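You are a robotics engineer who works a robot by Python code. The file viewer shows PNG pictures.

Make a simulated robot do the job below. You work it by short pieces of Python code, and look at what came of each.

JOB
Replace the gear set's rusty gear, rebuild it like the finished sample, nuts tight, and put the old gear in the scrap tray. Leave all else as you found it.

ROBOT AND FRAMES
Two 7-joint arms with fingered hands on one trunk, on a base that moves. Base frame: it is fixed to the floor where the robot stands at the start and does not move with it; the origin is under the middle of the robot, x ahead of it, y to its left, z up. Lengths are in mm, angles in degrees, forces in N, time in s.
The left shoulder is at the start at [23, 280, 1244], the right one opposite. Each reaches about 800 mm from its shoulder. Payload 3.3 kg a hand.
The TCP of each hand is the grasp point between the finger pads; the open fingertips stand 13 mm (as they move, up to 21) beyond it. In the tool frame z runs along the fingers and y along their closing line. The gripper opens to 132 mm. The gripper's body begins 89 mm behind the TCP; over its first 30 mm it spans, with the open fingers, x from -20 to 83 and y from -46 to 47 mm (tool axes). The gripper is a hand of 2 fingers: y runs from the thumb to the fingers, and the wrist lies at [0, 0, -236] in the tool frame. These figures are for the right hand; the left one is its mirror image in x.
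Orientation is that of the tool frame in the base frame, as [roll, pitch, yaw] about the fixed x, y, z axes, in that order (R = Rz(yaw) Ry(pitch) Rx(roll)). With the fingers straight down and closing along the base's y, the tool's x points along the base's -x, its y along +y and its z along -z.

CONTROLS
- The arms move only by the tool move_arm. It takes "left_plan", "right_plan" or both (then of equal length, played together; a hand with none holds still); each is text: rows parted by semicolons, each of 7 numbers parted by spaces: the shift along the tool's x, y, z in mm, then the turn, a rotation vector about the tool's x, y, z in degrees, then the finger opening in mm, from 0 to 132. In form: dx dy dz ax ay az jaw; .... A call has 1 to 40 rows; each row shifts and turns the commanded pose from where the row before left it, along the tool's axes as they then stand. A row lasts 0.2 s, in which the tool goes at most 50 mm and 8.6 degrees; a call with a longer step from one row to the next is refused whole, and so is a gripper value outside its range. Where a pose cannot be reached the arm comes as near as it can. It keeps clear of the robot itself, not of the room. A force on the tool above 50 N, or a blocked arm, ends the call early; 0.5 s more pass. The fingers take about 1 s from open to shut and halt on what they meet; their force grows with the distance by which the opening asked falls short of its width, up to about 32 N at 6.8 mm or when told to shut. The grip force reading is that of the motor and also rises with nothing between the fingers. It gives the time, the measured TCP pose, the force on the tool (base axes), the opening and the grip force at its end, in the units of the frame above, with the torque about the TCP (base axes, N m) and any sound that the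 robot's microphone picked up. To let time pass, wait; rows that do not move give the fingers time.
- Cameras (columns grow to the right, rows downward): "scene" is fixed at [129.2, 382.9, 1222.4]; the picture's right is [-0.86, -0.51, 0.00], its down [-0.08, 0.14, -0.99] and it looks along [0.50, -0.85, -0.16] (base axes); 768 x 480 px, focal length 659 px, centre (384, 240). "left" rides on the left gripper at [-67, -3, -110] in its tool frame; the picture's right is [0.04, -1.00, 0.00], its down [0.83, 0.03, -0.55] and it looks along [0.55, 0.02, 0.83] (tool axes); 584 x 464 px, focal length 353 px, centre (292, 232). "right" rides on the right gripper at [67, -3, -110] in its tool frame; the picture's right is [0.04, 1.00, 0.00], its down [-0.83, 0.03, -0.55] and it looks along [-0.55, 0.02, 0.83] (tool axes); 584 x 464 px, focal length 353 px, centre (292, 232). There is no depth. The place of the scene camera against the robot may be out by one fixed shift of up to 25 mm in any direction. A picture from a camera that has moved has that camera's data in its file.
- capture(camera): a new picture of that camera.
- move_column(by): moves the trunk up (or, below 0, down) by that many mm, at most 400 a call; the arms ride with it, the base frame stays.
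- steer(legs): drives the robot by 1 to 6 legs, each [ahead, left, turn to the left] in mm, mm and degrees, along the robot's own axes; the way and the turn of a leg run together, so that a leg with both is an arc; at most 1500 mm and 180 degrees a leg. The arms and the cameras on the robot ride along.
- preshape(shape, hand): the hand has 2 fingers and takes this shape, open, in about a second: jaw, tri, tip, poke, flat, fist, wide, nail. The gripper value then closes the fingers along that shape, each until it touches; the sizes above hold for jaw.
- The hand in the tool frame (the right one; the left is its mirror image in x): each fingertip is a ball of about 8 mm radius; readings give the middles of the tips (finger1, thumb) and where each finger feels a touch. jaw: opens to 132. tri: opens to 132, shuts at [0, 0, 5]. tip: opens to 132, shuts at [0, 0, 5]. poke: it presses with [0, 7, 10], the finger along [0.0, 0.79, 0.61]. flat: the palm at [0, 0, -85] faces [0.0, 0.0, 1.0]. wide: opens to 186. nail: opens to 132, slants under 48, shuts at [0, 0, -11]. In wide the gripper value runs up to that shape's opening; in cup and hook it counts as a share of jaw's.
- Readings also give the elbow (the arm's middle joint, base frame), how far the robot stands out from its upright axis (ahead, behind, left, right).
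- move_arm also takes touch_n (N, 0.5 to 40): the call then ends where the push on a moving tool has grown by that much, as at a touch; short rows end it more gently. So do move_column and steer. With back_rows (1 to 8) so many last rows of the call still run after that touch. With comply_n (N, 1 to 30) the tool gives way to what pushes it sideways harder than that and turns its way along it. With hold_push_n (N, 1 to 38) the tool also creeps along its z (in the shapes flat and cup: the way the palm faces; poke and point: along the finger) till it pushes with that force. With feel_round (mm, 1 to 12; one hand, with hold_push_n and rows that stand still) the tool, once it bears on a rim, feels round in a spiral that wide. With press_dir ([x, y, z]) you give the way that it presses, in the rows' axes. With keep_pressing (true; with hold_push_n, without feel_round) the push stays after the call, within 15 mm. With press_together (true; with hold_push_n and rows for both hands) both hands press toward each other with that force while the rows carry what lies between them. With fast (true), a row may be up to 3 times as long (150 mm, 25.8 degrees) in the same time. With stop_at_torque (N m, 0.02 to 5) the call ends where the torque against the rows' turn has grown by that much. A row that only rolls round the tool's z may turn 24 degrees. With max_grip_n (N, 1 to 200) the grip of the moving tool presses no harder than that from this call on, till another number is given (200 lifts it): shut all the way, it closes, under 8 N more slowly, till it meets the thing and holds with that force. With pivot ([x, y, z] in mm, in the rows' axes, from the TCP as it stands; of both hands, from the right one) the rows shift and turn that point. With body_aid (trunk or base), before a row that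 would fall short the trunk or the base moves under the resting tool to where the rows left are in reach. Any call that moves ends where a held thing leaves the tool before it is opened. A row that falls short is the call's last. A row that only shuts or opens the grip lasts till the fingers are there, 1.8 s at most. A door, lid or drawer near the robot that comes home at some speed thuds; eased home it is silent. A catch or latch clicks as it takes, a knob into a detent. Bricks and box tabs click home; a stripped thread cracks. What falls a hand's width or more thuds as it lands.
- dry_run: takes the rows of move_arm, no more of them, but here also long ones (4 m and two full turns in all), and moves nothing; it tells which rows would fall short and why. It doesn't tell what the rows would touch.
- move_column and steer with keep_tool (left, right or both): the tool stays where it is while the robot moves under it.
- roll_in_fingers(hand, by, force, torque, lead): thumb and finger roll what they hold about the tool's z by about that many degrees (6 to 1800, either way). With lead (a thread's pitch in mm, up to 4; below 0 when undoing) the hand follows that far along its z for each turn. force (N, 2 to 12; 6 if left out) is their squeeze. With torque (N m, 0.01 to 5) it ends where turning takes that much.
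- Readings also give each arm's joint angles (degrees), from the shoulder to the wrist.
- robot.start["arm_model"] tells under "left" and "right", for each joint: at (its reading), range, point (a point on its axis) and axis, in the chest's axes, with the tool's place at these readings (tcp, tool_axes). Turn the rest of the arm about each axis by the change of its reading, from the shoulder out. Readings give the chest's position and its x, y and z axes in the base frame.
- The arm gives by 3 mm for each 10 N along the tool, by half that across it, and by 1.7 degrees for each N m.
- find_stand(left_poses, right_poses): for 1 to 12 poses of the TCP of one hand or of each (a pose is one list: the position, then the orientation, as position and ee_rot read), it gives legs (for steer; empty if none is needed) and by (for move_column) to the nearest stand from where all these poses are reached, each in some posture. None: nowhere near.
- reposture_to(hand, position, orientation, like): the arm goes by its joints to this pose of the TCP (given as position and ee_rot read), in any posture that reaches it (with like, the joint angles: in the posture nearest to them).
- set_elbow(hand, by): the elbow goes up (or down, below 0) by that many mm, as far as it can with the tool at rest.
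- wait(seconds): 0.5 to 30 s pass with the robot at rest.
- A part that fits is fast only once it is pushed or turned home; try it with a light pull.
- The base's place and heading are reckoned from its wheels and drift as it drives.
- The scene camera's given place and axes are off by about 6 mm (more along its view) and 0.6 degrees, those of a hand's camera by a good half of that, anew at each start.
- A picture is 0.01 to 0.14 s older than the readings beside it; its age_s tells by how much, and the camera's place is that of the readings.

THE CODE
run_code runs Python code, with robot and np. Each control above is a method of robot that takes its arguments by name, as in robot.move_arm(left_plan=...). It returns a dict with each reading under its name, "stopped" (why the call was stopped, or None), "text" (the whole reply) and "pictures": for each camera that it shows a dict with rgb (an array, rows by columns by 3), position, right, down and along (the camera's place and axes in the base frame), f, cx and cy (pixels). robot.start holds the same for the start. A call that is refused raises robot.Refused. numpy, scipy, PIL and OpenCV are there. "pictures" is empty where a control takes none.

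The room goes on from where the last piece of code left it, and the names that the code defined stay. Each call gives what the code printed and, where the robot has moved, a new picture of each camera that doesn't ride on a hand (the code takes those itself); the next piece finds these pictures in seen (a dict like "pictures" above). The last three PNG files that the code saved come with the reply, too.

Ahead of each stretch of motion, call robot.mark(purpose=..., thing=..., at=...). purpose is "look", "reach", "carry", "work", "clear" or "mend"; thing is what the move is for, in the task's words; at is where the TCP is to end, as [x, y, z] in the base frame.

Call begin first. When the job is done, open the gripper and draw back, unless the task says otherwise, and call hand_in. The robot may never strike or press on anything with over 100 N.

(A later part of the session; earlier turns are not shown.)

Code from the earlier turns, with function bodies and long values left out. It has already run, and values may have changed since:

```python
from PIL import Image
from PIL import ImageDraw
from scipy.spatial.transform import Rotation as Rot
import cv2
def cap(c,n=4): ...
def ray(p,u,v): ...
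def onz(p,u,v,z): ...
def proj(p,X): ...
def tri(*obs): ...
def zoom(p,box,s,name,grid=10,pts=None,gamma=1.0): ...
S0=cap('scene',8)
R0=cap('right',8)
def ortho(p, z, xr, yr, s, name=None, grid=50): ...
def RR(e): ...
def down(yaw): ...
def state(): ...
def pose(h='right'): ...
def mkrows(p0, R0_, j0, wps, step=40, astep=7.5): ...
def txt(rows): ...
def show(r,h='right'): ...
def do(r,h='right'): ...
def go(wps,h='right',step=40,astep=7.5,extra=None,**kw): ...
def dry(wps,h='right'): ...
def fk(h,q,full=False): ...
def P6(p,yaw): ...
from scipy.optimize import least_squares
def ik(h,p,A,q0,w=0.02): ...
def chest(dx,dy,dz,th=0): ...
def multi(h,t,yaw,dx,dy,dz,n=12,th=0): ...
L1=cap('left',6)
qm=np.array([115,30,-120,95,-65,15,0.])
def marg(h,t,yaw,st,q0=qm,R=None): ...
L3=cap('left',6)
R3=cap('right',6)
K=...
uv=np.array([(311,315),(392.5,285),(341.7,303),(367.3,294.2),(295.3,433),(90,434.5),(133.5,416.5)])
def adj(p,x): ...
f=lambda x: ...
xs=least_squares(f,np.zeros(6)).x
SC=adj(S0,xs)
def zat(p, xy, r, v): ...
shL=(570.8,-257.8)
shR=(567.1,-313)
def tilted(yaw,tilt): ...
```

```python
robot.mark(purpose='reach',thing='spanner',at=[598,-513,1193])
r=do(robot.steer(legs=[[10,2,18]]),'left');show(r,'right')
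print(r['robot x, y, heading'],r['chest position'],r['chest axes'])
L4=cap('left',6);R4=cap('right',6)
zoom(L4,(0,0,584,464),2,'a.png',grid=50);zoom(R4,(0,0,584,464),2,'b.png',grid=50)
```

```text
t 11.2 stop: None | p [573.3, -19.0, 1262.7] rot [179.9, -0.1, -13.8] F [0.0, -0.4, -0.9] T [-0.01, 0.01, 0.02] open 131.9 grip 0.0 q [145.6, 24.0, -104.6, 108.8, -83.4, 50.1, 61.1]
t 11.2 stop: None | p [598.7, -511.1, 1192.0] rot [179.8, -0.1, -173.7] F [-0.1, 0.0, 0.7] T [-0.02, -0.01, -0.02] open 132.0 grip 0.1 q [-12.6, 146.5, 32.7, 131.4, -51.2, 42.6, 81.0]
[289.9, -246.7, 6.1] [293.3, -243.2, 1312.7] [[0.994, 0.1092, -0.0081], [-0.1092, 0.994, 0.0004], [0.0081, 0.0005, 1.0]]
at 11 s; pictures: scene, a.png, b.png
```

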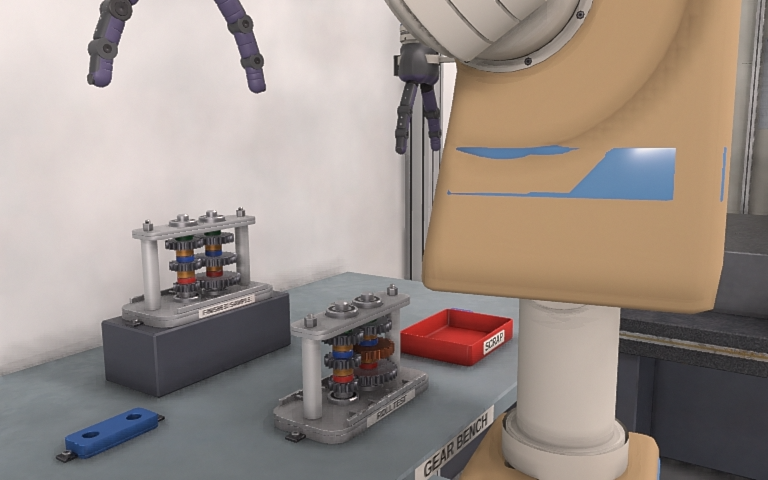

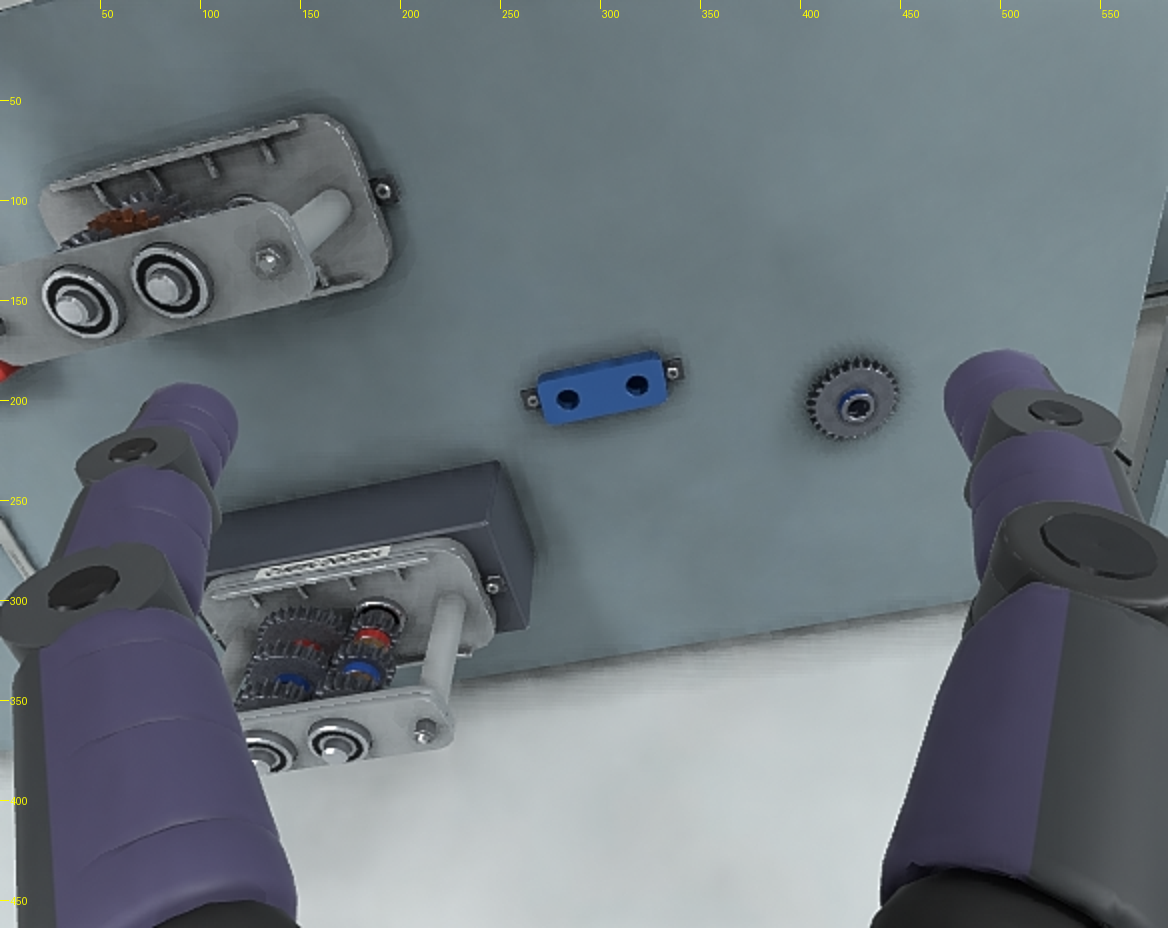

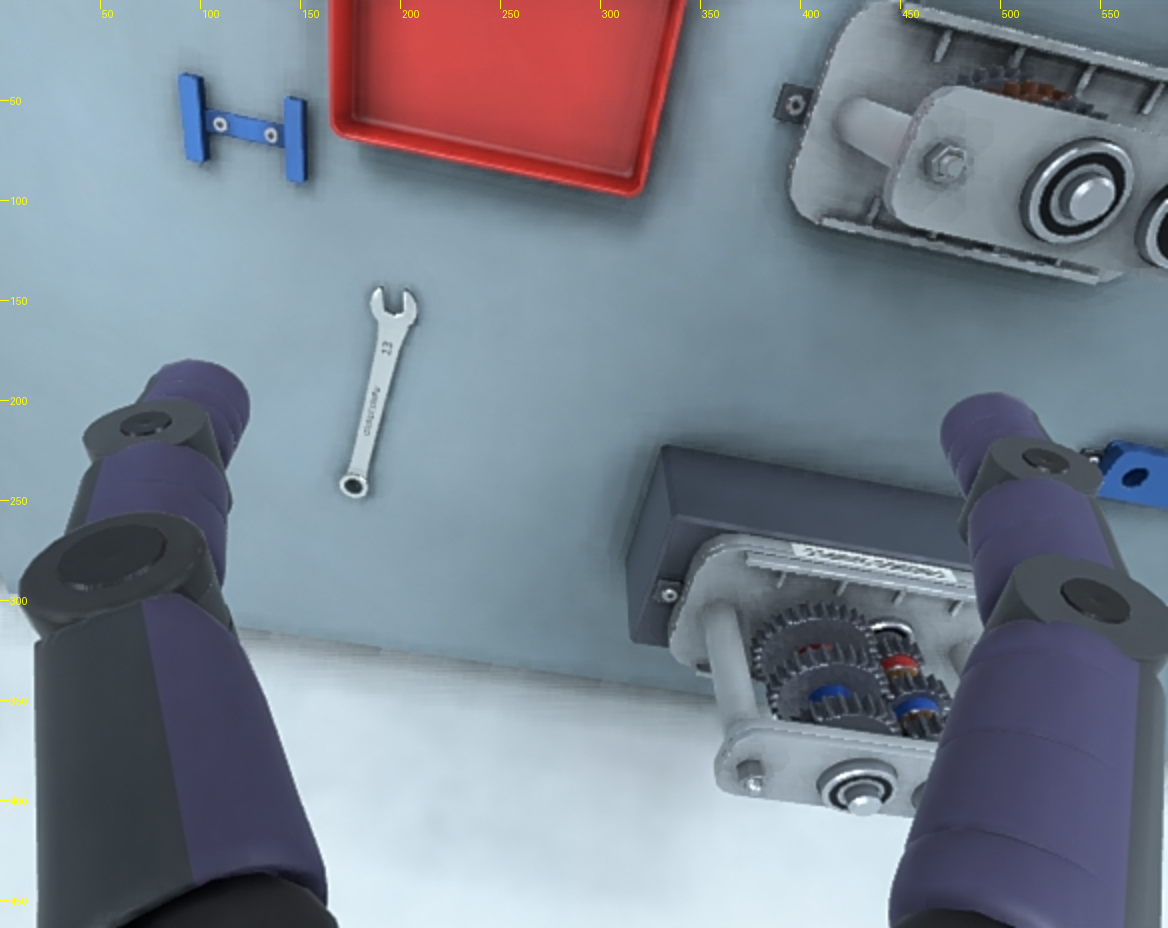

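```python
def ortho2(p,z,c,half,s,name=None,grid=10,marks=None,gamma=1.0):
    if np.isscalar(half): half=(half,half)
    q=dict(p)
    if gamma!=1: q['rgb']=(255*(p['rgb']/255.)**gamma).astype(np.uint8)
    xr=(c[0]-half[0],c[0]+half[0]);yr=(c[1]-half[1],c[1]+half[1])
    im=ortho(q,z,xr,yr,s,None,grid)
    if marks is not None:
        d=ImageDraw.Draw(im)
        for m in marks:
            X,Y=(yr[1]-m[1])*s+.5,(xr[1]-m[0])*s+.5
            d.ellipse([X-1,Y-1,X+1,Y+1],fill=(255,0,0))
    if name: im.save(name)
    return im
def hcat(ims,name):
    W=sum(i.width for i in ims);H=max(i.height for i in ims);o=Image.new('RGB',(W,H));x=0
    for i in ims:o.paste(i,(x,0));x+=i.width
    o.save(name)
hcat([ortho2(R4,870,(782,-635),(95,40),6),ortho2(R3,870,(782,-635),(95,40),6)],'a.png')
hcat([ortho2(R4,1000,(564,-371),16,15,grid=5),ortho2(R3,1000,(564,-371),16,15,grid=5),ortho2(L3,1000,(564,-371),16,15,grid=5)],'b.png')
hcat([ortho2(L4,1000,(575,-198),16,15,grid=5),ortho2(L3,1000,(575,-198),16,15,grid=5),ortho2(R0,1000,(573,-194),16,15,grid=5)],'c.png')
print(tri((R4,545.5,100),(L4,35.5,156)))
print(tri((R4,176.8,243),(R3,297.4,308)),tri((R4,397.5,52),(R3,464.7,108.3)))
```

```text
(array([ 569.7, -309.8, 1006.1]), [0.0, 0.0])
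(array([ 870.6, -651.1,  857.1]), [1.4, 1.4]) (array([ 564.1, -400. ,  869.9]), [0.4, 0.4])
at 11 s; pictures: a.png, b.png, c.png
```

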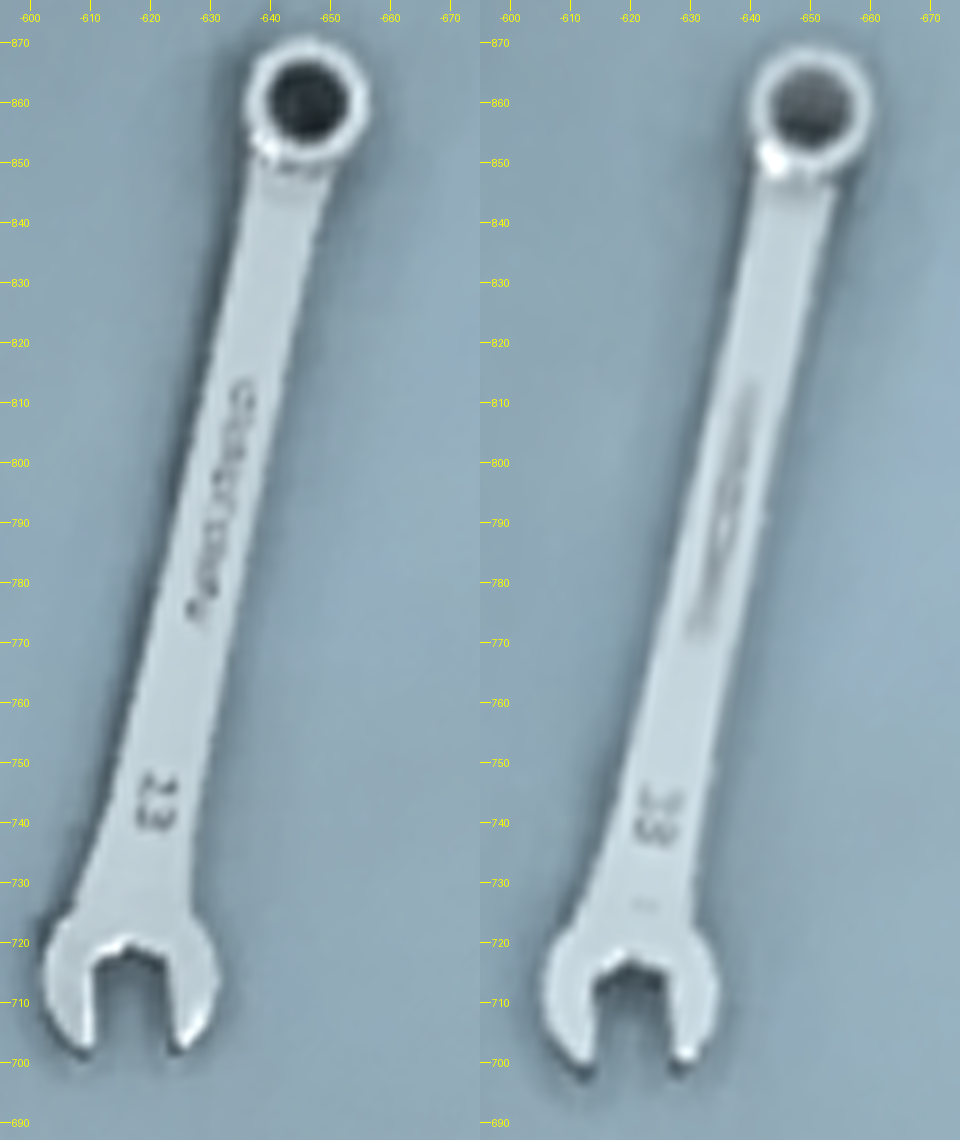

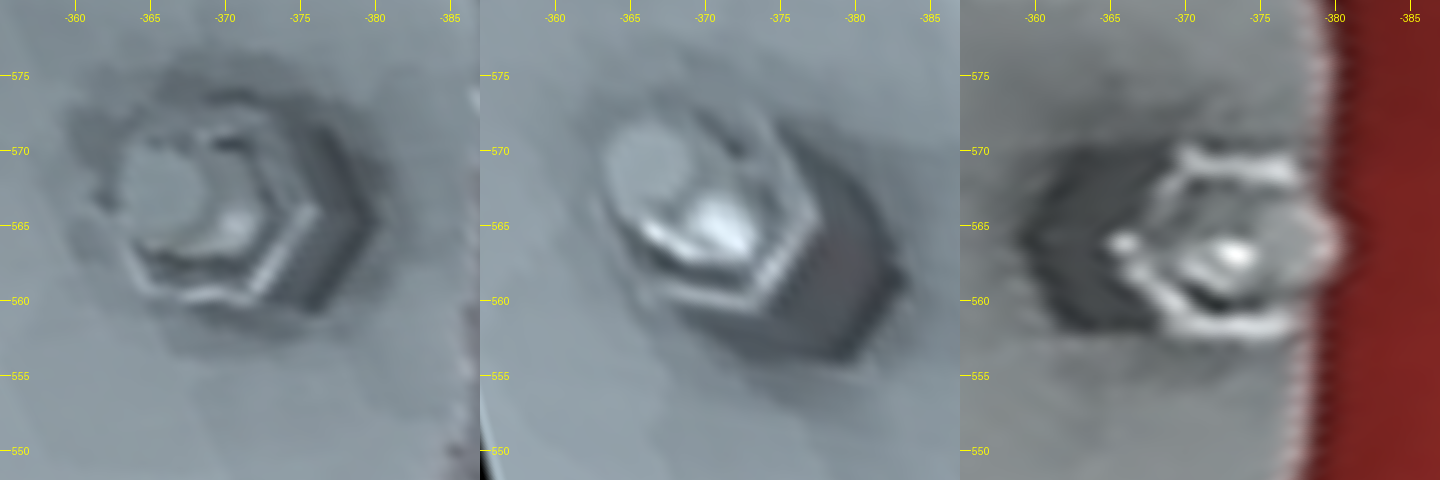

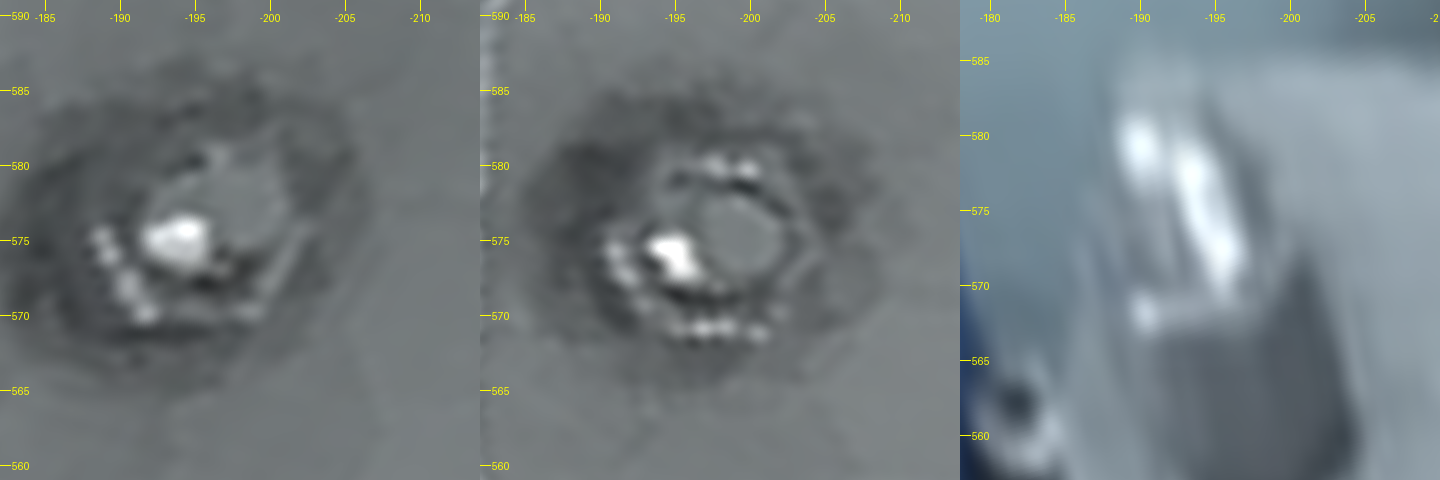

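```python
def ikb(h,t,R,q0=qm):
    s=state();Cc=np.array(s['chest axes']).T;c=np.array(s['chest position'])
    return ik(h,Cc.T@(np.array(t,float)-c),Cc.T@R.as_matrix(),q0)
def uv2(a): return np.array([np.cos(np.radians(a)),np.sin(np.radians(a)),0])
for t,yw in [((783,-631,1020),169),((783,-631,866),169),(np.array([565,-369,995])+73*uv2(-49),131),(np.array([565,-369,995])+73*uv2(0),180),(np.array([576,-196,995])+73*uv2(-49),131),(np.array([576,-196,995])+73*uv2(-5),175),(np.array([576,-196,995])+73*uv2(15),195)]:
    q,e,m=ikb('right',t,down(yw),np.array([100,40,-110,60,-65,15,-80.]));print(np.round(t),yw,q,round(e,1),round(m))
qW=ikb('right',(783,-631,1020),down(169),np.array([100,40,-110,60,-65,15,-80.]))[0]
print(down(169).as_euler('xyz',degrees=True))
```

```text
[ 783 -631 1020] 169 [ 110.2   41.1 -131.    70.2  -68.7   23.2 -134.7] 0.0 15
[ 783 -631  866] 169 [  82.2   36.4 -119.9   51.5  -57.8   15.3 -141.4] 0.0 26
[ 613. -424.  995.] 131 [ 109.6   28.2 -120.   125.8  -63.5    2.1  -31.1] 0.0 18
[ 638. -369.  995.] 180 [ 108.6   17.2 -118.9  113.7  -61.9    7.   -79.9] 0.0 22
[ 624. -251.  995.] 131 [ 106.9   -4.8 -115.2   96.6  -61.7   13.5  -23.7] 0.0 18
[ 649. -202.  995.] 175 [ 104.8  -14.5 -116.1   77.2  -63.6   20.   -75.5] 0.0 8
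[ 647. -177.  995.] 195 [ 104.4  -20.1 -117.    69.8  -63.9   23.1  -96.6] 0.1 3
[-180.    0.  -11.]
at 11 s; pictures: none, as the robot has not moved
```

```python
robot.mark(purpose='reach',thing='spanner',at=[783,-631,1020])
r=do(robot.preshape(shape='nail',hand='right'));print(r['right_fingertips'])
try:
    r=do(robot.reposture_to(hand='right',position=[783,-631,1020],orientation=[180,0,-11],like=[float(x) for x in qW]))
    R5=cap('right',6);zoom(R5,(0,0,584,464),2,'a.png',grid=50)
except robot.Refused as e: print('refused',e)
```

```text
t 12.1 stop: None | p [598.3, -511.4, 1192.0] rot [179.8, -0.1, -173.7] F [-0.3, -0.3, 0.4] T [-0.03, 0.0, -0.01] open 132.0 grip 0.1 q [-12.6, 146.5, 32.7, 131.4, -51.2, 42.6, 81.0]
[[-0.5, 74.4, 5.2], [-0.3, -73.8, 5.4]]
t 16.9 stop: None | p [782.8, -630.6, 1019.5] rot [-179.9, 0.3, -10.9] F [-0.5, -0.4, -1.0] T [0.01, 0.02, 0.02] open 132.0 grip 0.1 q [110.0, 42.1, -128.6, 71.5, -70.4, 21.6, -134.7]
at 17 s; pictures: scene, a.png
```

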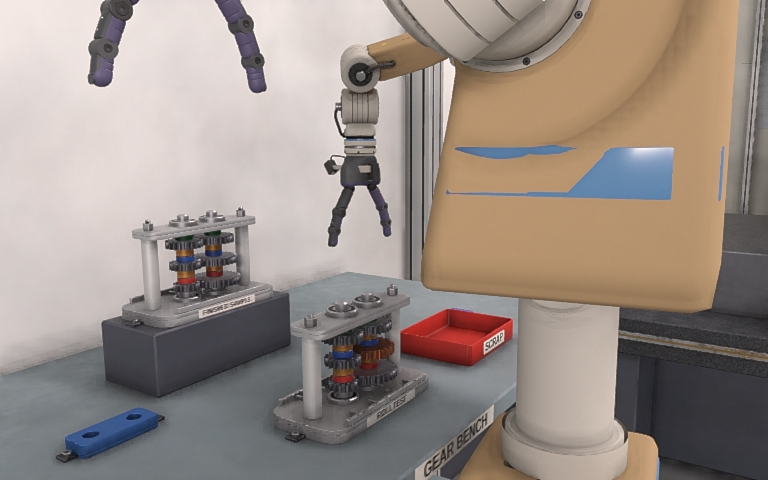

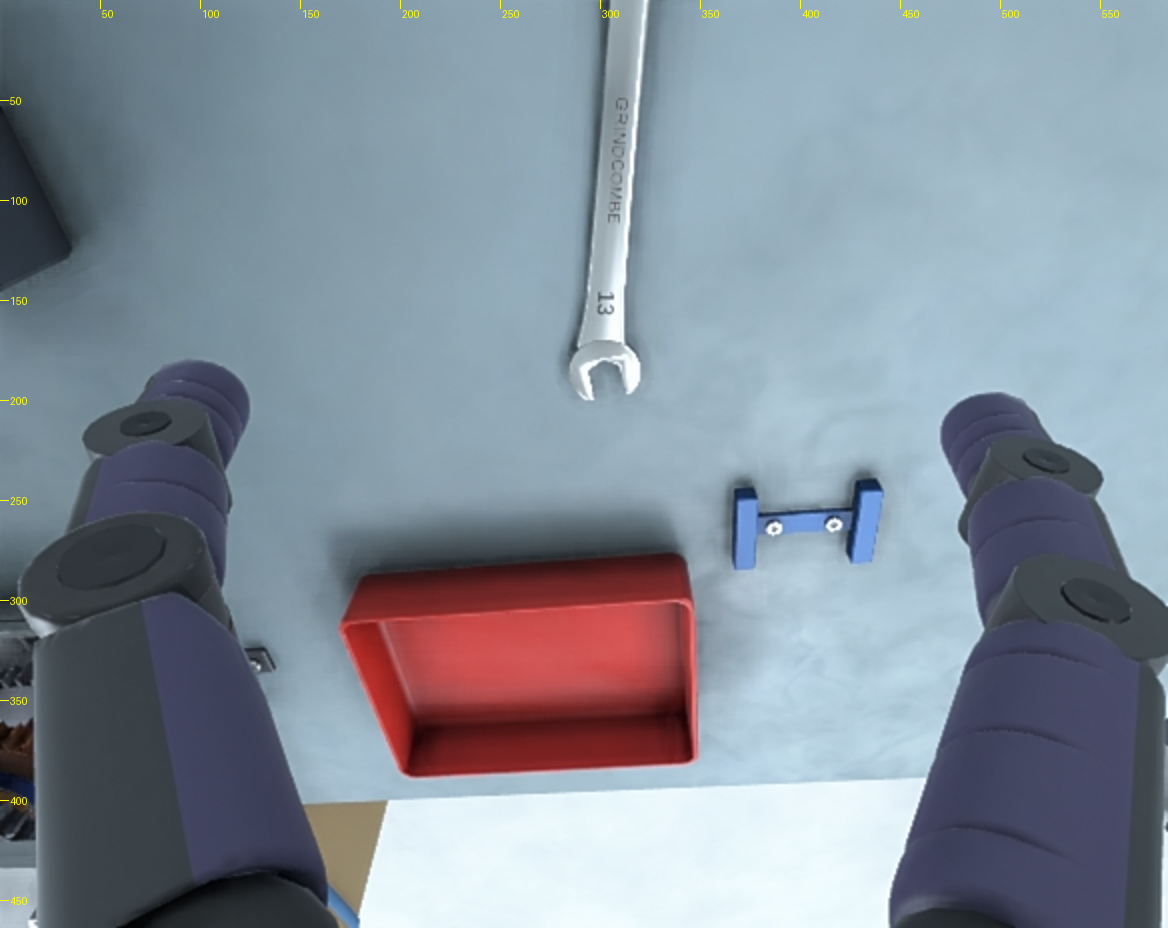

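```python
print('rest screws',tri((R5,386.7,264),(R4,135.5,67)),tri((R5,417,262.3),(R4,110,62)))
print('13',tri((R5,302.7,151.5),(R4,193.5,174)))
print('clampR',tri((R5,128,332.5),(R4,397.5,52)))
hcat([ortho2(R5,869,(782,-635),(95,40),6),ortho2(R4,869,(782,-635),(95,40),6)],'a.png')
zoom(R5,(270,130,335,210),12,'b.png',grid=5)
```

```text
rest screws (array([ 623.4, -694.2,  860.3]), [5.5, 5.5]) (array([ 622.4, -722.3,  861.4]), [5.9, 5.9])
13 (array([ 747.4, -628.9,  858.5]), [5.3, 5.3])
clampR (array([ 562. , -401.7,  857.9]), [5.9, 5.9])
at 17 s; pictures: a.png, b.png
```

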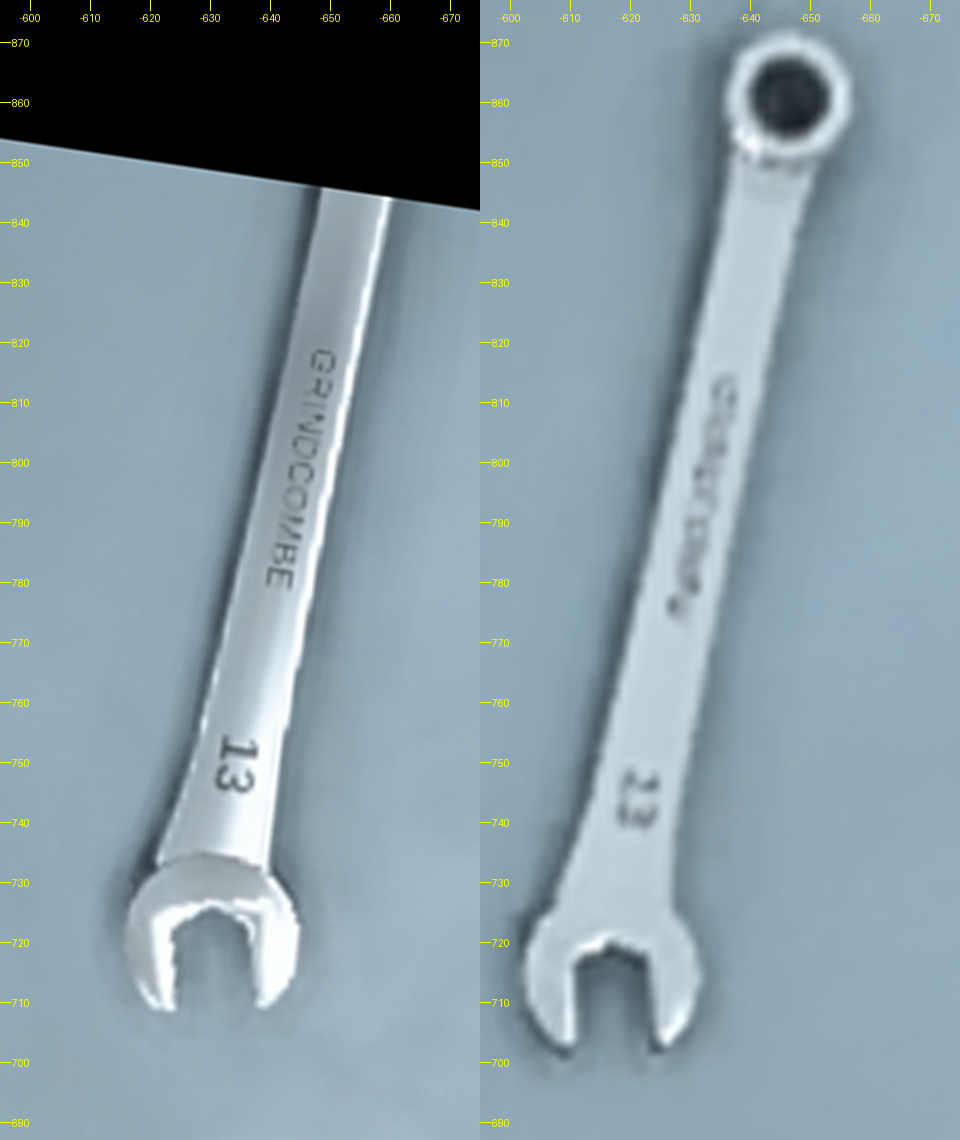

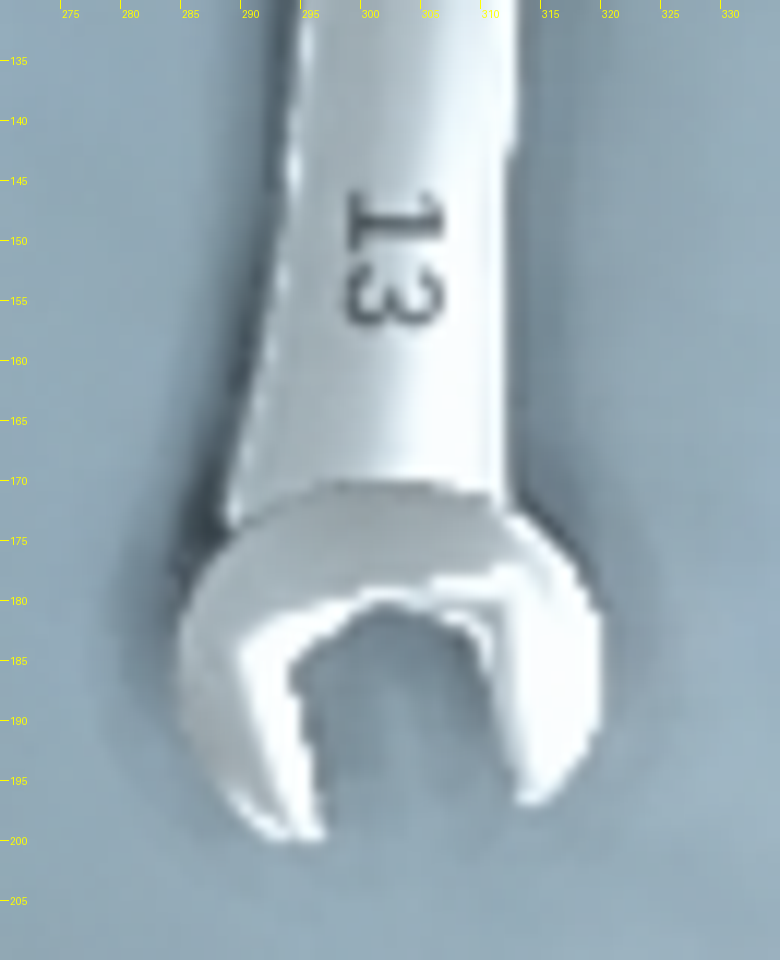

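```python
def patches(items,name,half=12,s=10,cols=6):
    ims=[]
    for lab,p,u,v in items:
        M=np.array([[1/s,0,u-half-0.5+0.5/s],[0,1/s,v-half-0.5+0.5/s]])
        a=cv2.warpAffine(p['rgb'],M,(2*half*s,2*half*s),flags=cv2.INTER_CUBIC|cv2.WARP_INVERSE_MAP)
        im=Image.fromarray(a);d=ImageDraw.Draw(im);c=half*s
        d.line([(c-6,c),(c+6,c)],fill=(255,0,0));d.line([(c,c-6),(c,c+6)],fill=(255,0,0))
        d.text((3,3),f'{lab} {u:.1f},{v:.1f}',fill=(255,255,0));ims.append(im)
    w=2*half*s;rows=(len(ims)+cols-1)//cols;o=Image.new('RGB',(w*cols,w*rows))
    for i,im in enumerate(ims):o.paste(im,((i%cols)*w,(i//cols)*w))
    o.save(name)
PIC={'R0':R0,'R3':R3,'R4':R4,'R5':R5,'L1':L1,'L3':L3,'L4':L4}
OBS={'R0':{'studL':(378,392.3),'studR':(221,381.5),'shL':(324.5,390.7),'shR':(275.5,387.3),'clL':(382,307.5),'clR':(214.6,294),'hA':(439.5,391.5),'hB':(407.7,389.7),'rs1':(5,314.3)},
'L1':{'clL':(162,311.8),'hA':(275,360.9),'hB':(248,367),'new':(368.3,363),'sclL':(224.5,444),'bsA':(290,354),'bsB':(233.5,365.5)},
'L3':{'studL':(205,89.3),'shL':(158.8,120.8),'shR':(120.2,147),'clL':(246.4,52.4),'hA':(404,118),'hB':(367,138.5),'new':(541,91),'sclL':(353.5,249.5),'bsA':(422.5,106),'bsB':(348,146.5),'ring':(145.5,326.3),'sshR':(262.5,361),'sshL':(300.5,347)},
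'R3':{'studR':(564,144.7),'clR':(464.7,108.4),'ring':(297.4,308),'sclR':(456.5,330),'rs1':(241.5,186),'rs2':(221.5,188.5),'w13':(301.5,251.5)},
'R4':{'studR':(476.5,83.5),'shR':(547,100.5),'clR':(397.5,52),'ring':(176.8,243),'sclR':(334.5,297.5),'rs1':(135.5,67),'rs2':(110,62),'w13':(193.5,174),'hB':(567.5,238.5),'sshR':(432,402)},
'R5':{'rs1':(386.7,264),'rs2':(417,262.3),'w13':(302.9,151.7),'clR':(128,332.5)},
'L4':{'studL':(132,131),'shL':(80,144.5),'shR':(34.5,156.5),'clL':(191.5,95),'hA':(318.5,192.3),'hB':(283.7,199.5),'new':(429,203),'sclL':(246.5,293),'bsA':(336.5,185.7),'bsB':(266.3,200),'sshL':(168,376)}}
items=[(f'{k} {n}',PIC[k],*uv) for k in OBS for n,uv in OBS[k].items()]
patches(items[:30],'a.png',cols=6);patches(items[30:],'b.png',cols=6)
```

```text
at 17 s; pictures: a.png, b.png
```

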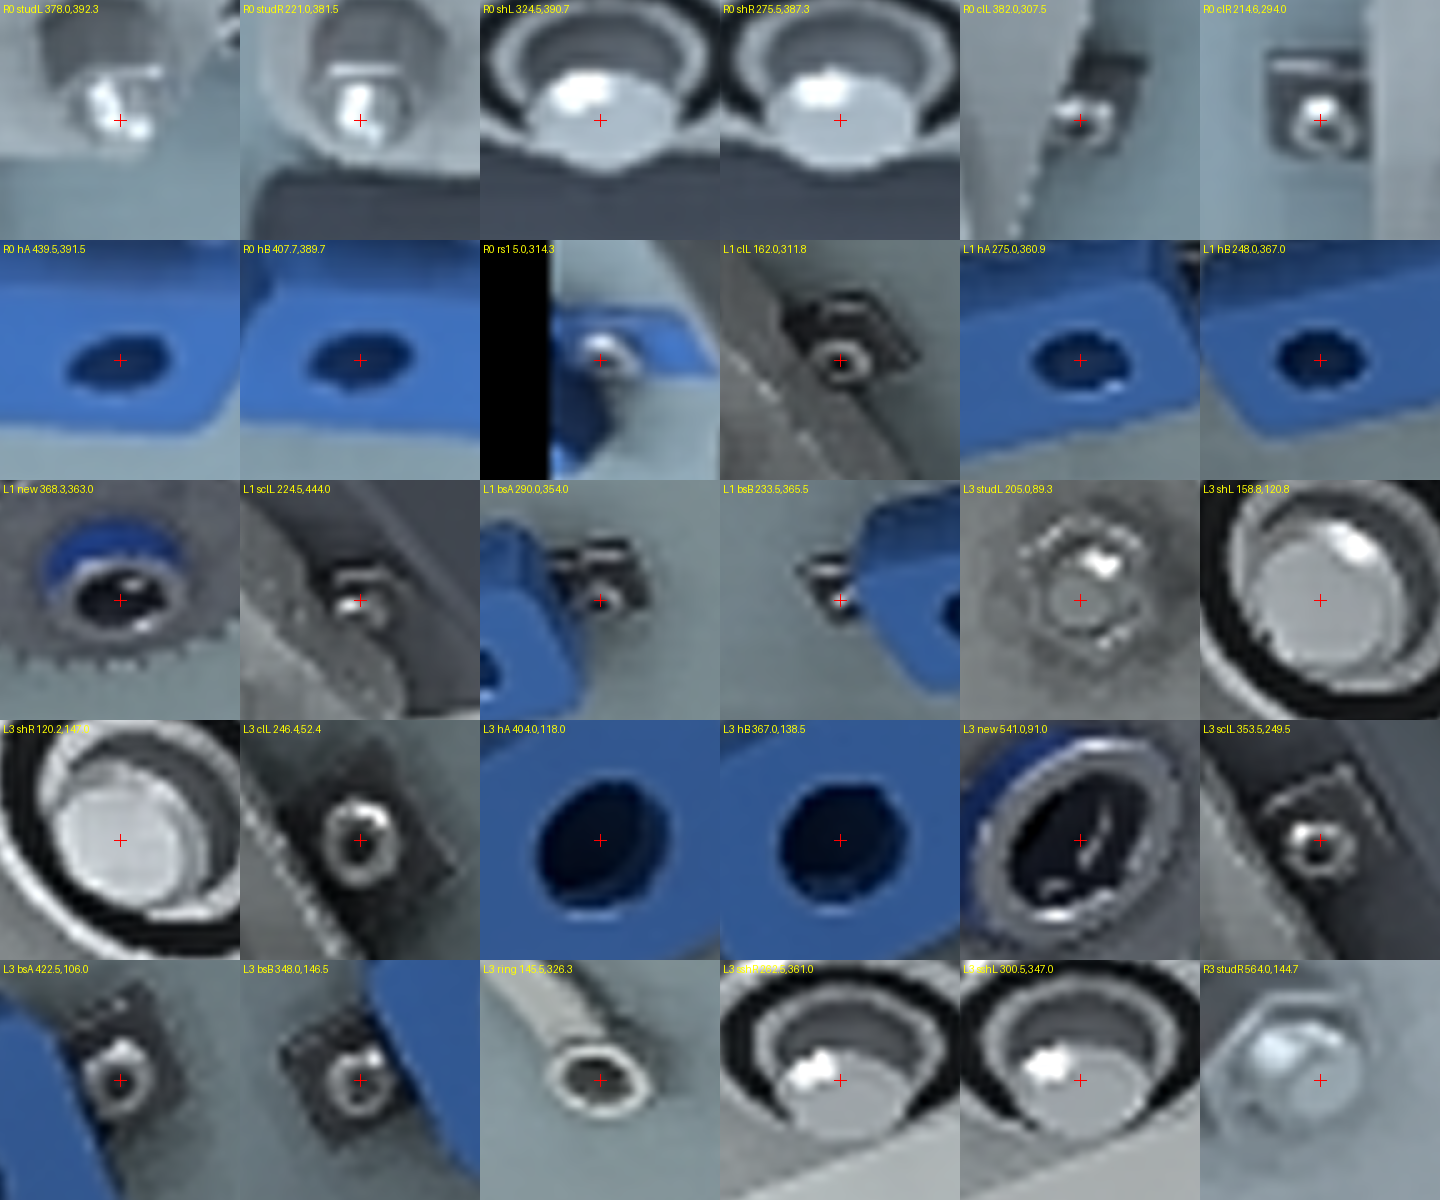

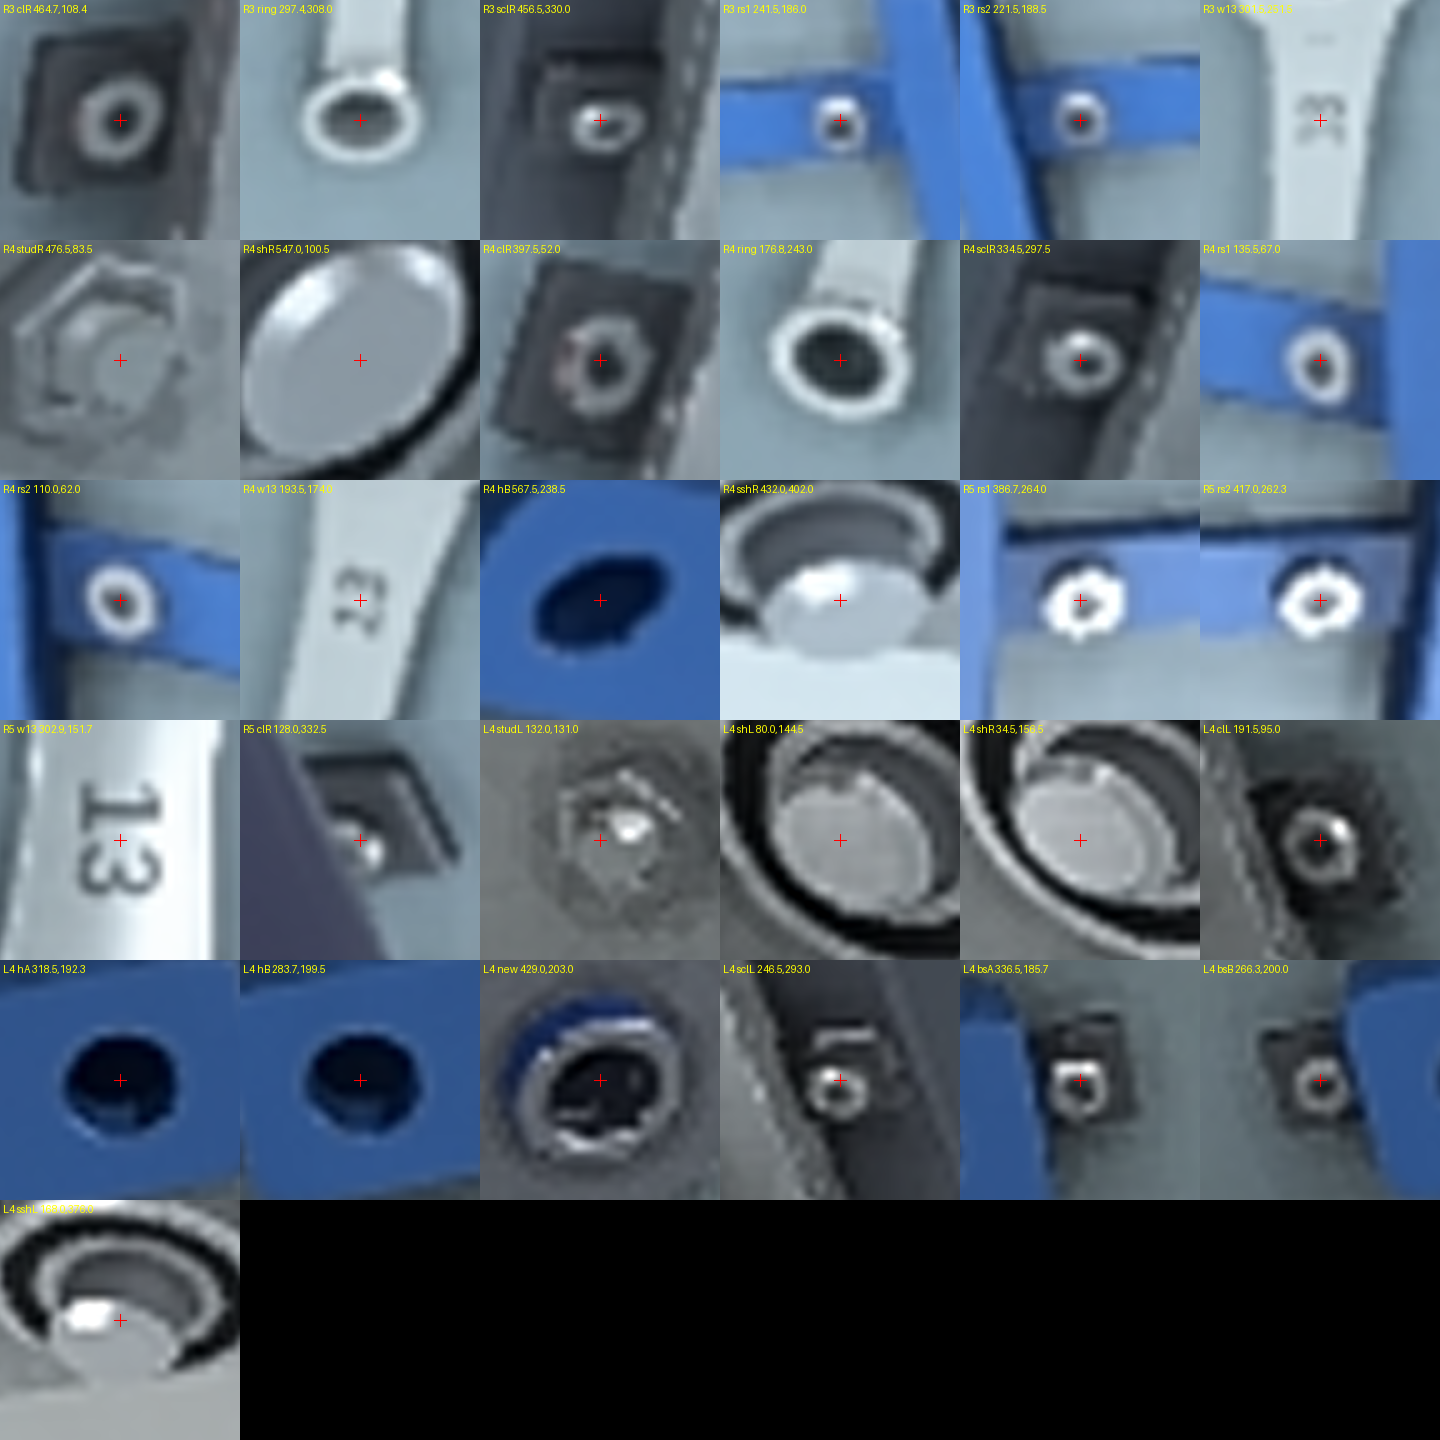

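```python
def nud(k,n,du,dv): OBS[k][n]=(OBS[k][n][0]+du,OBS[k][n][1]+dv)
nud('R0','studL',0.3,1.2);nud('R0','studR',-0.2,1.2);nud('R0','shL',0,0.6);nud('R0','shR',0,0.7);nud('R0','clL',0.2,0.6);nud('R0','clR',0.4,0.9);nud('R0','hA',-0.1,0.3);nud('R0','hB',0,0.1);del OBS['R0']['rs1']
nud('L1','clL',0.1,0.2);nud('L1','hA',0.1,0.1);nud('L1','new',-0.1,0.1);del OBS['L1']['sclL'],OBS['L1']['bsA'],OBS['L1']['bsB']
nud('L3','studL',0,0.3);nud('L3','shL',0,0.3);nud('L3','shR',-0.3,0.4);nud('L3','clL',0,0.2);nud('L3','hA',0.3,0.4);nud('L3','hB',0.3,0.3);nud('L3','new',-0.1,0.2);nud('L3','sclL',0,0.9);nud('L3','bsA',-0.1,0.3);nud('L3','bsB',-0.2,0.6);nud('L3','sshR',0.3,1.8);nud('L3','sshL',0.4,1.8)
nud('R3','studR',0.2,0);nud('R3','sclR',0.6,0.6);nud('R3','rs1',0,0.7);nud('R3','rs2',0,0)
nud('R4','studR',0.4,0.7);nud('R4','shR',0,0.8);nud('R4','clR',0.4,0.4);nud('R4','sclR',0.5,0.5);nud('R4','rs1',0,0.5);nud('R4','rs2',0.1,0.2);nud('R4','hB',0,0.3);nud('R4','sshR',0.2,1.2)
nud('R5','rs1',0.4,0.4);nud('R5','rs2',0,0.2);del OBS['R5']['clR']
nud('L4','studL',0.3,1.2);nud('L4','shL',0,0.6);nud('L4','shR',0,0);nud('L4','clL',0,0.6);nud('L4','hA',0.1,0.6);nud('L4','hB',0.3,0.4);nud('L4','new',0.2,0.7);nud('L4','sclL',-0.2,1.3);nud('L4','bsA',-0.1,1);nud('L4','bsB',0.1,0.6);del OBS['L4']['sshL']
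PIC['S0']=S0
OBS['S0']={'studL':(311,314.8),'studR':(392.5,284.8),'shL':(341.7,302.6),'shR':(367.3,293.8),'clL':(295.3,433),'hA':(90,434.5),'hB':(133.5,416.5),'sshL':(183,214.7),'sshR':(211.5,210.5)}
STAND={'R0':0,'L1':0,'R3':1,'L3':1}
def camadj(p,x):
    q=dict(p);B=np.array([p['right'],p['down'],p['along']],float).T
    U,_,Vt=np.linalg.svd(B);B=U@Vt
    q['position']=np.array(p['position'])+B@x[:3]
    B2=B@Rot.from_rotvec(np.radians(x[3:6])).as_matrix()
    q['right'],q['down'],q['along']=B2.T
    return q
def standadj(p,x):
    q=dict(p);Rr=Rot.from_euler('z',x[2],degrees=True);c=np.array([280,-245,0.])
    q['position']=Rr.apply(np.array(p['position'])-c)+c+[x[0],x[1],0]
    for k in ['right','down','along']: q[k]=Rr.apply(p[k])
    return q
CAL={};LM={};CORR={}
def ba(zfix={},sp=0.5,sa=0.08,px=0.3,verbose=True):
    names=sorted({n for k in OBS for n in OBS[k] if sum(n in OBS[j] for j in OBS)>1});keys=list(OBS)
    X0=np.array([LM[n] if n in LM else tri(*[(PIC[k],*OBS[k][n]) for k in keys if n in OBS[k]])[0] for n in names])
    def unpack(x): return {'R':x[:6],'L':x[6:12],'S':x[12:18]},x[18:24].reshape(2,3),x[24:24+6*len(keys)].reshape(-1,6),x[24+6*len(keys):].reshape(-1,3)
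    def cams(x):
        cal,sd,pn,X=unpack(x);o={}
        for i,k in enumerate(keys):
            p=camadj(PIC[k],cal[k[0]]+pn[i])
            o[k]=standadj(p,sd[STAND[k]]) if k in STAND else p
        return o
    def f(x):
        cal,sd,pn,X=unpack(x);cs=cams(x);res=[]
        for k in keys:
            ns=[n for n in OBS[k] if n in names]
            if ns: res.append(((proj(cs[k],X[[names.index(n) for n in ns]])-np.array([OBS[k][n] for n in ns]))/px).ravel())
        res+=[cal['R']/[3,3,3,.35,.35,.35],cal['L']/[3,3,3,.35,.35,.35],cal['S']/[15,15,15,.6,.6,.6],(sd/[4,4,.4]).ravel(),(pn/[sp,sp,sp,sa,sa,sa]).ravel()]
        res.append(np.array([(X[names.index(n)][2]-z)/0.3 for n,z in zfix.items()]))
        return np.concatenate(res)
    x0=np.r_[np.zeros(24+6*len(keys)),X0.ravel()]
    s=least_squares(f,x0,loss='soft_l1',f_scale=2.0)
    cal,sd,pn,X=unpack(s.x);CAL.update(cal);LM.update(dict(zip(names,X)));CORR.update(cams(s.x))
    sig=np.sqrt(np.diag(np.linalg.inv(s.jac.T@s.jac)))
    with np.printoptions(precision=2):
        print('cost',round(s.cost,1));print(cal);print('sig',sig[:12]);print('drift',sd)
        if verbose:
            for i,n in enumerate(names): print(n,X[i].round(1),sig[24+6*len(keys)+3*i:][:3].round(1))
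        for i,k in enumerate(keys):
            ns=[n for n in OBS[k] if n in names]
            e=proj(CORR[k],np.array([LM[n] for n in ns]))-np.array([OBS[k][n] for n in ns])
            print(k,'rms',np.sqrt((e**2).mean()).round(2),'pn',pn[i])
ba()
def cc(p,h='R'): return camadj(p,CAL[h])
```

```text
cost 19.2
{'R': array([-1.23, -0.18, -1.95, -0.22, -0.64, -0.34]), 'L': array([-0.6 ,  0.33,  1.79, -0.06,  0.17, -0.04]), 'S': array([ -9.1 ,   7.74, -17.79,  -0.5 ,   0.34,   0.08])}
sig [1.15 1.71 2.   0.15 0.17 0.18 2.35 2.08 2.3  0.13 0.17 0.19]
drift [[-1.19 -1.77  0.37]
 [ 1.36  0.07  0.37]]
bsA [769.8  -2.8 866.3] [2.7 2.4 4.8]
bsB [ 764.4 -117.7  863.5] [2.5 2.  5.1]
clL [ 579.9 -164.3  867.7] [1.7 1.7 3. ]
clR [ 566.4 -405.   868.3] [1.2 0.9 3.1]
hA [767.7 -31.6 875.6] [2.  2.3 3.2]
hB [764.2 -87.7 876.1] [1.9 2.  3.2]
new [833.5 132.7 879.9] [2.7 3.1 3.5]
ring [ 866.1 -654.8  868.9] [1.8 1.2 3.7]
rs1 [ 625.7 -694.2  866.6] [1.  0.9 3.2]
rs2 [ 624.2 -722.2  866.6] [1.1 1.  3.2]
sclL [ 869.  -180.3  957.8] [3.4 2.1 4.7]
sclR [ 859.8 -419.3  954.3] [3.2 1.4 4.1]
shL [ 574.9 -257.1 1003.4] [1.4 1.4 2.6]
shR [ 571.8 -312.  1003.7] [1.2 1.2 2.6]
sshL [ 864.9 -273.4 1092.8] [1.9 1.6 2.8]
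sshR [ 861.1 -327.8 1093.1] [1.6 1.2 2.7]
studL [ 578.1 -196.7 1002.1] [1.5 1.6 2.7]
studR [ 568.2 -372.6 1002.5] [1.1 1.  2.7]
w13 [ 748.7 -629.7  866.2] [0.7 0.7 3.4]
R0 rms 0.15 pn [-0.04  0.06 -0.18  0.02  0.   -0.02]
L1 rms 0.09 pn [ 0.02 -0.03  0.09  0.01  0.   -0.  ]
L3 rms 0.16 pn [ 0.07 -0.02  0.06 -0.02  0.03 -0.02]
R3 rms 0.06 pn [-0.06 -0.01 -0.02  0.01 -0.02  0.01]
R4 rms 0.08 pn [ 0.09 -0.03  0.12 -0.05 -0.01 -0.01]
R5 rms 0.02 pn [-0.02 -0.02  0.03  0.   -0.01  0.  ]
L4 rms 0.15 pn [-0.12  0.07 -0.1   0.   -0.02  0.02]
S0 rms 0.22 pn [-0.01  0.01 -0.02 -0.01  0.01  0.  ]
at 17 s; pictures: none, as the robot has not moved
```

```python
robot.mark(purpose='reach',thing='spanner',at=[785.5,-637.6,868])
r=go([([785.5,-637.6,900],down(168),23,22)])
print(r['right_fingertips'])
R6=cap('right',6);zoom(R6,(0,0,584,464),2,'a.png',grid=50)
ortho2(cc(R6),866,(772,-635),(80,40),7,'b.png',marks=[(785.5,-637.6),(748.7,-629.7)])
```

```text
t 19.3 stop: None | p [787.7, -639.8, 900.8] rot [-179.8, -0.1, -11.9] F [0.7, -0.3, -1.0] T [0.01, 0.01, -0.03] open 25.0 grip 0.1 q [91.8, 38.9, -129.1, 60.2, -55.9, 18.8, -135.0]
    right joints allow a turn about the tool's z of: [330.0, -40.0]
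[[0.5, 17.6, -11.9], [0.2, -21.3, -12.0]]
at 19 s; pictures: scene, a.png, b.png
```

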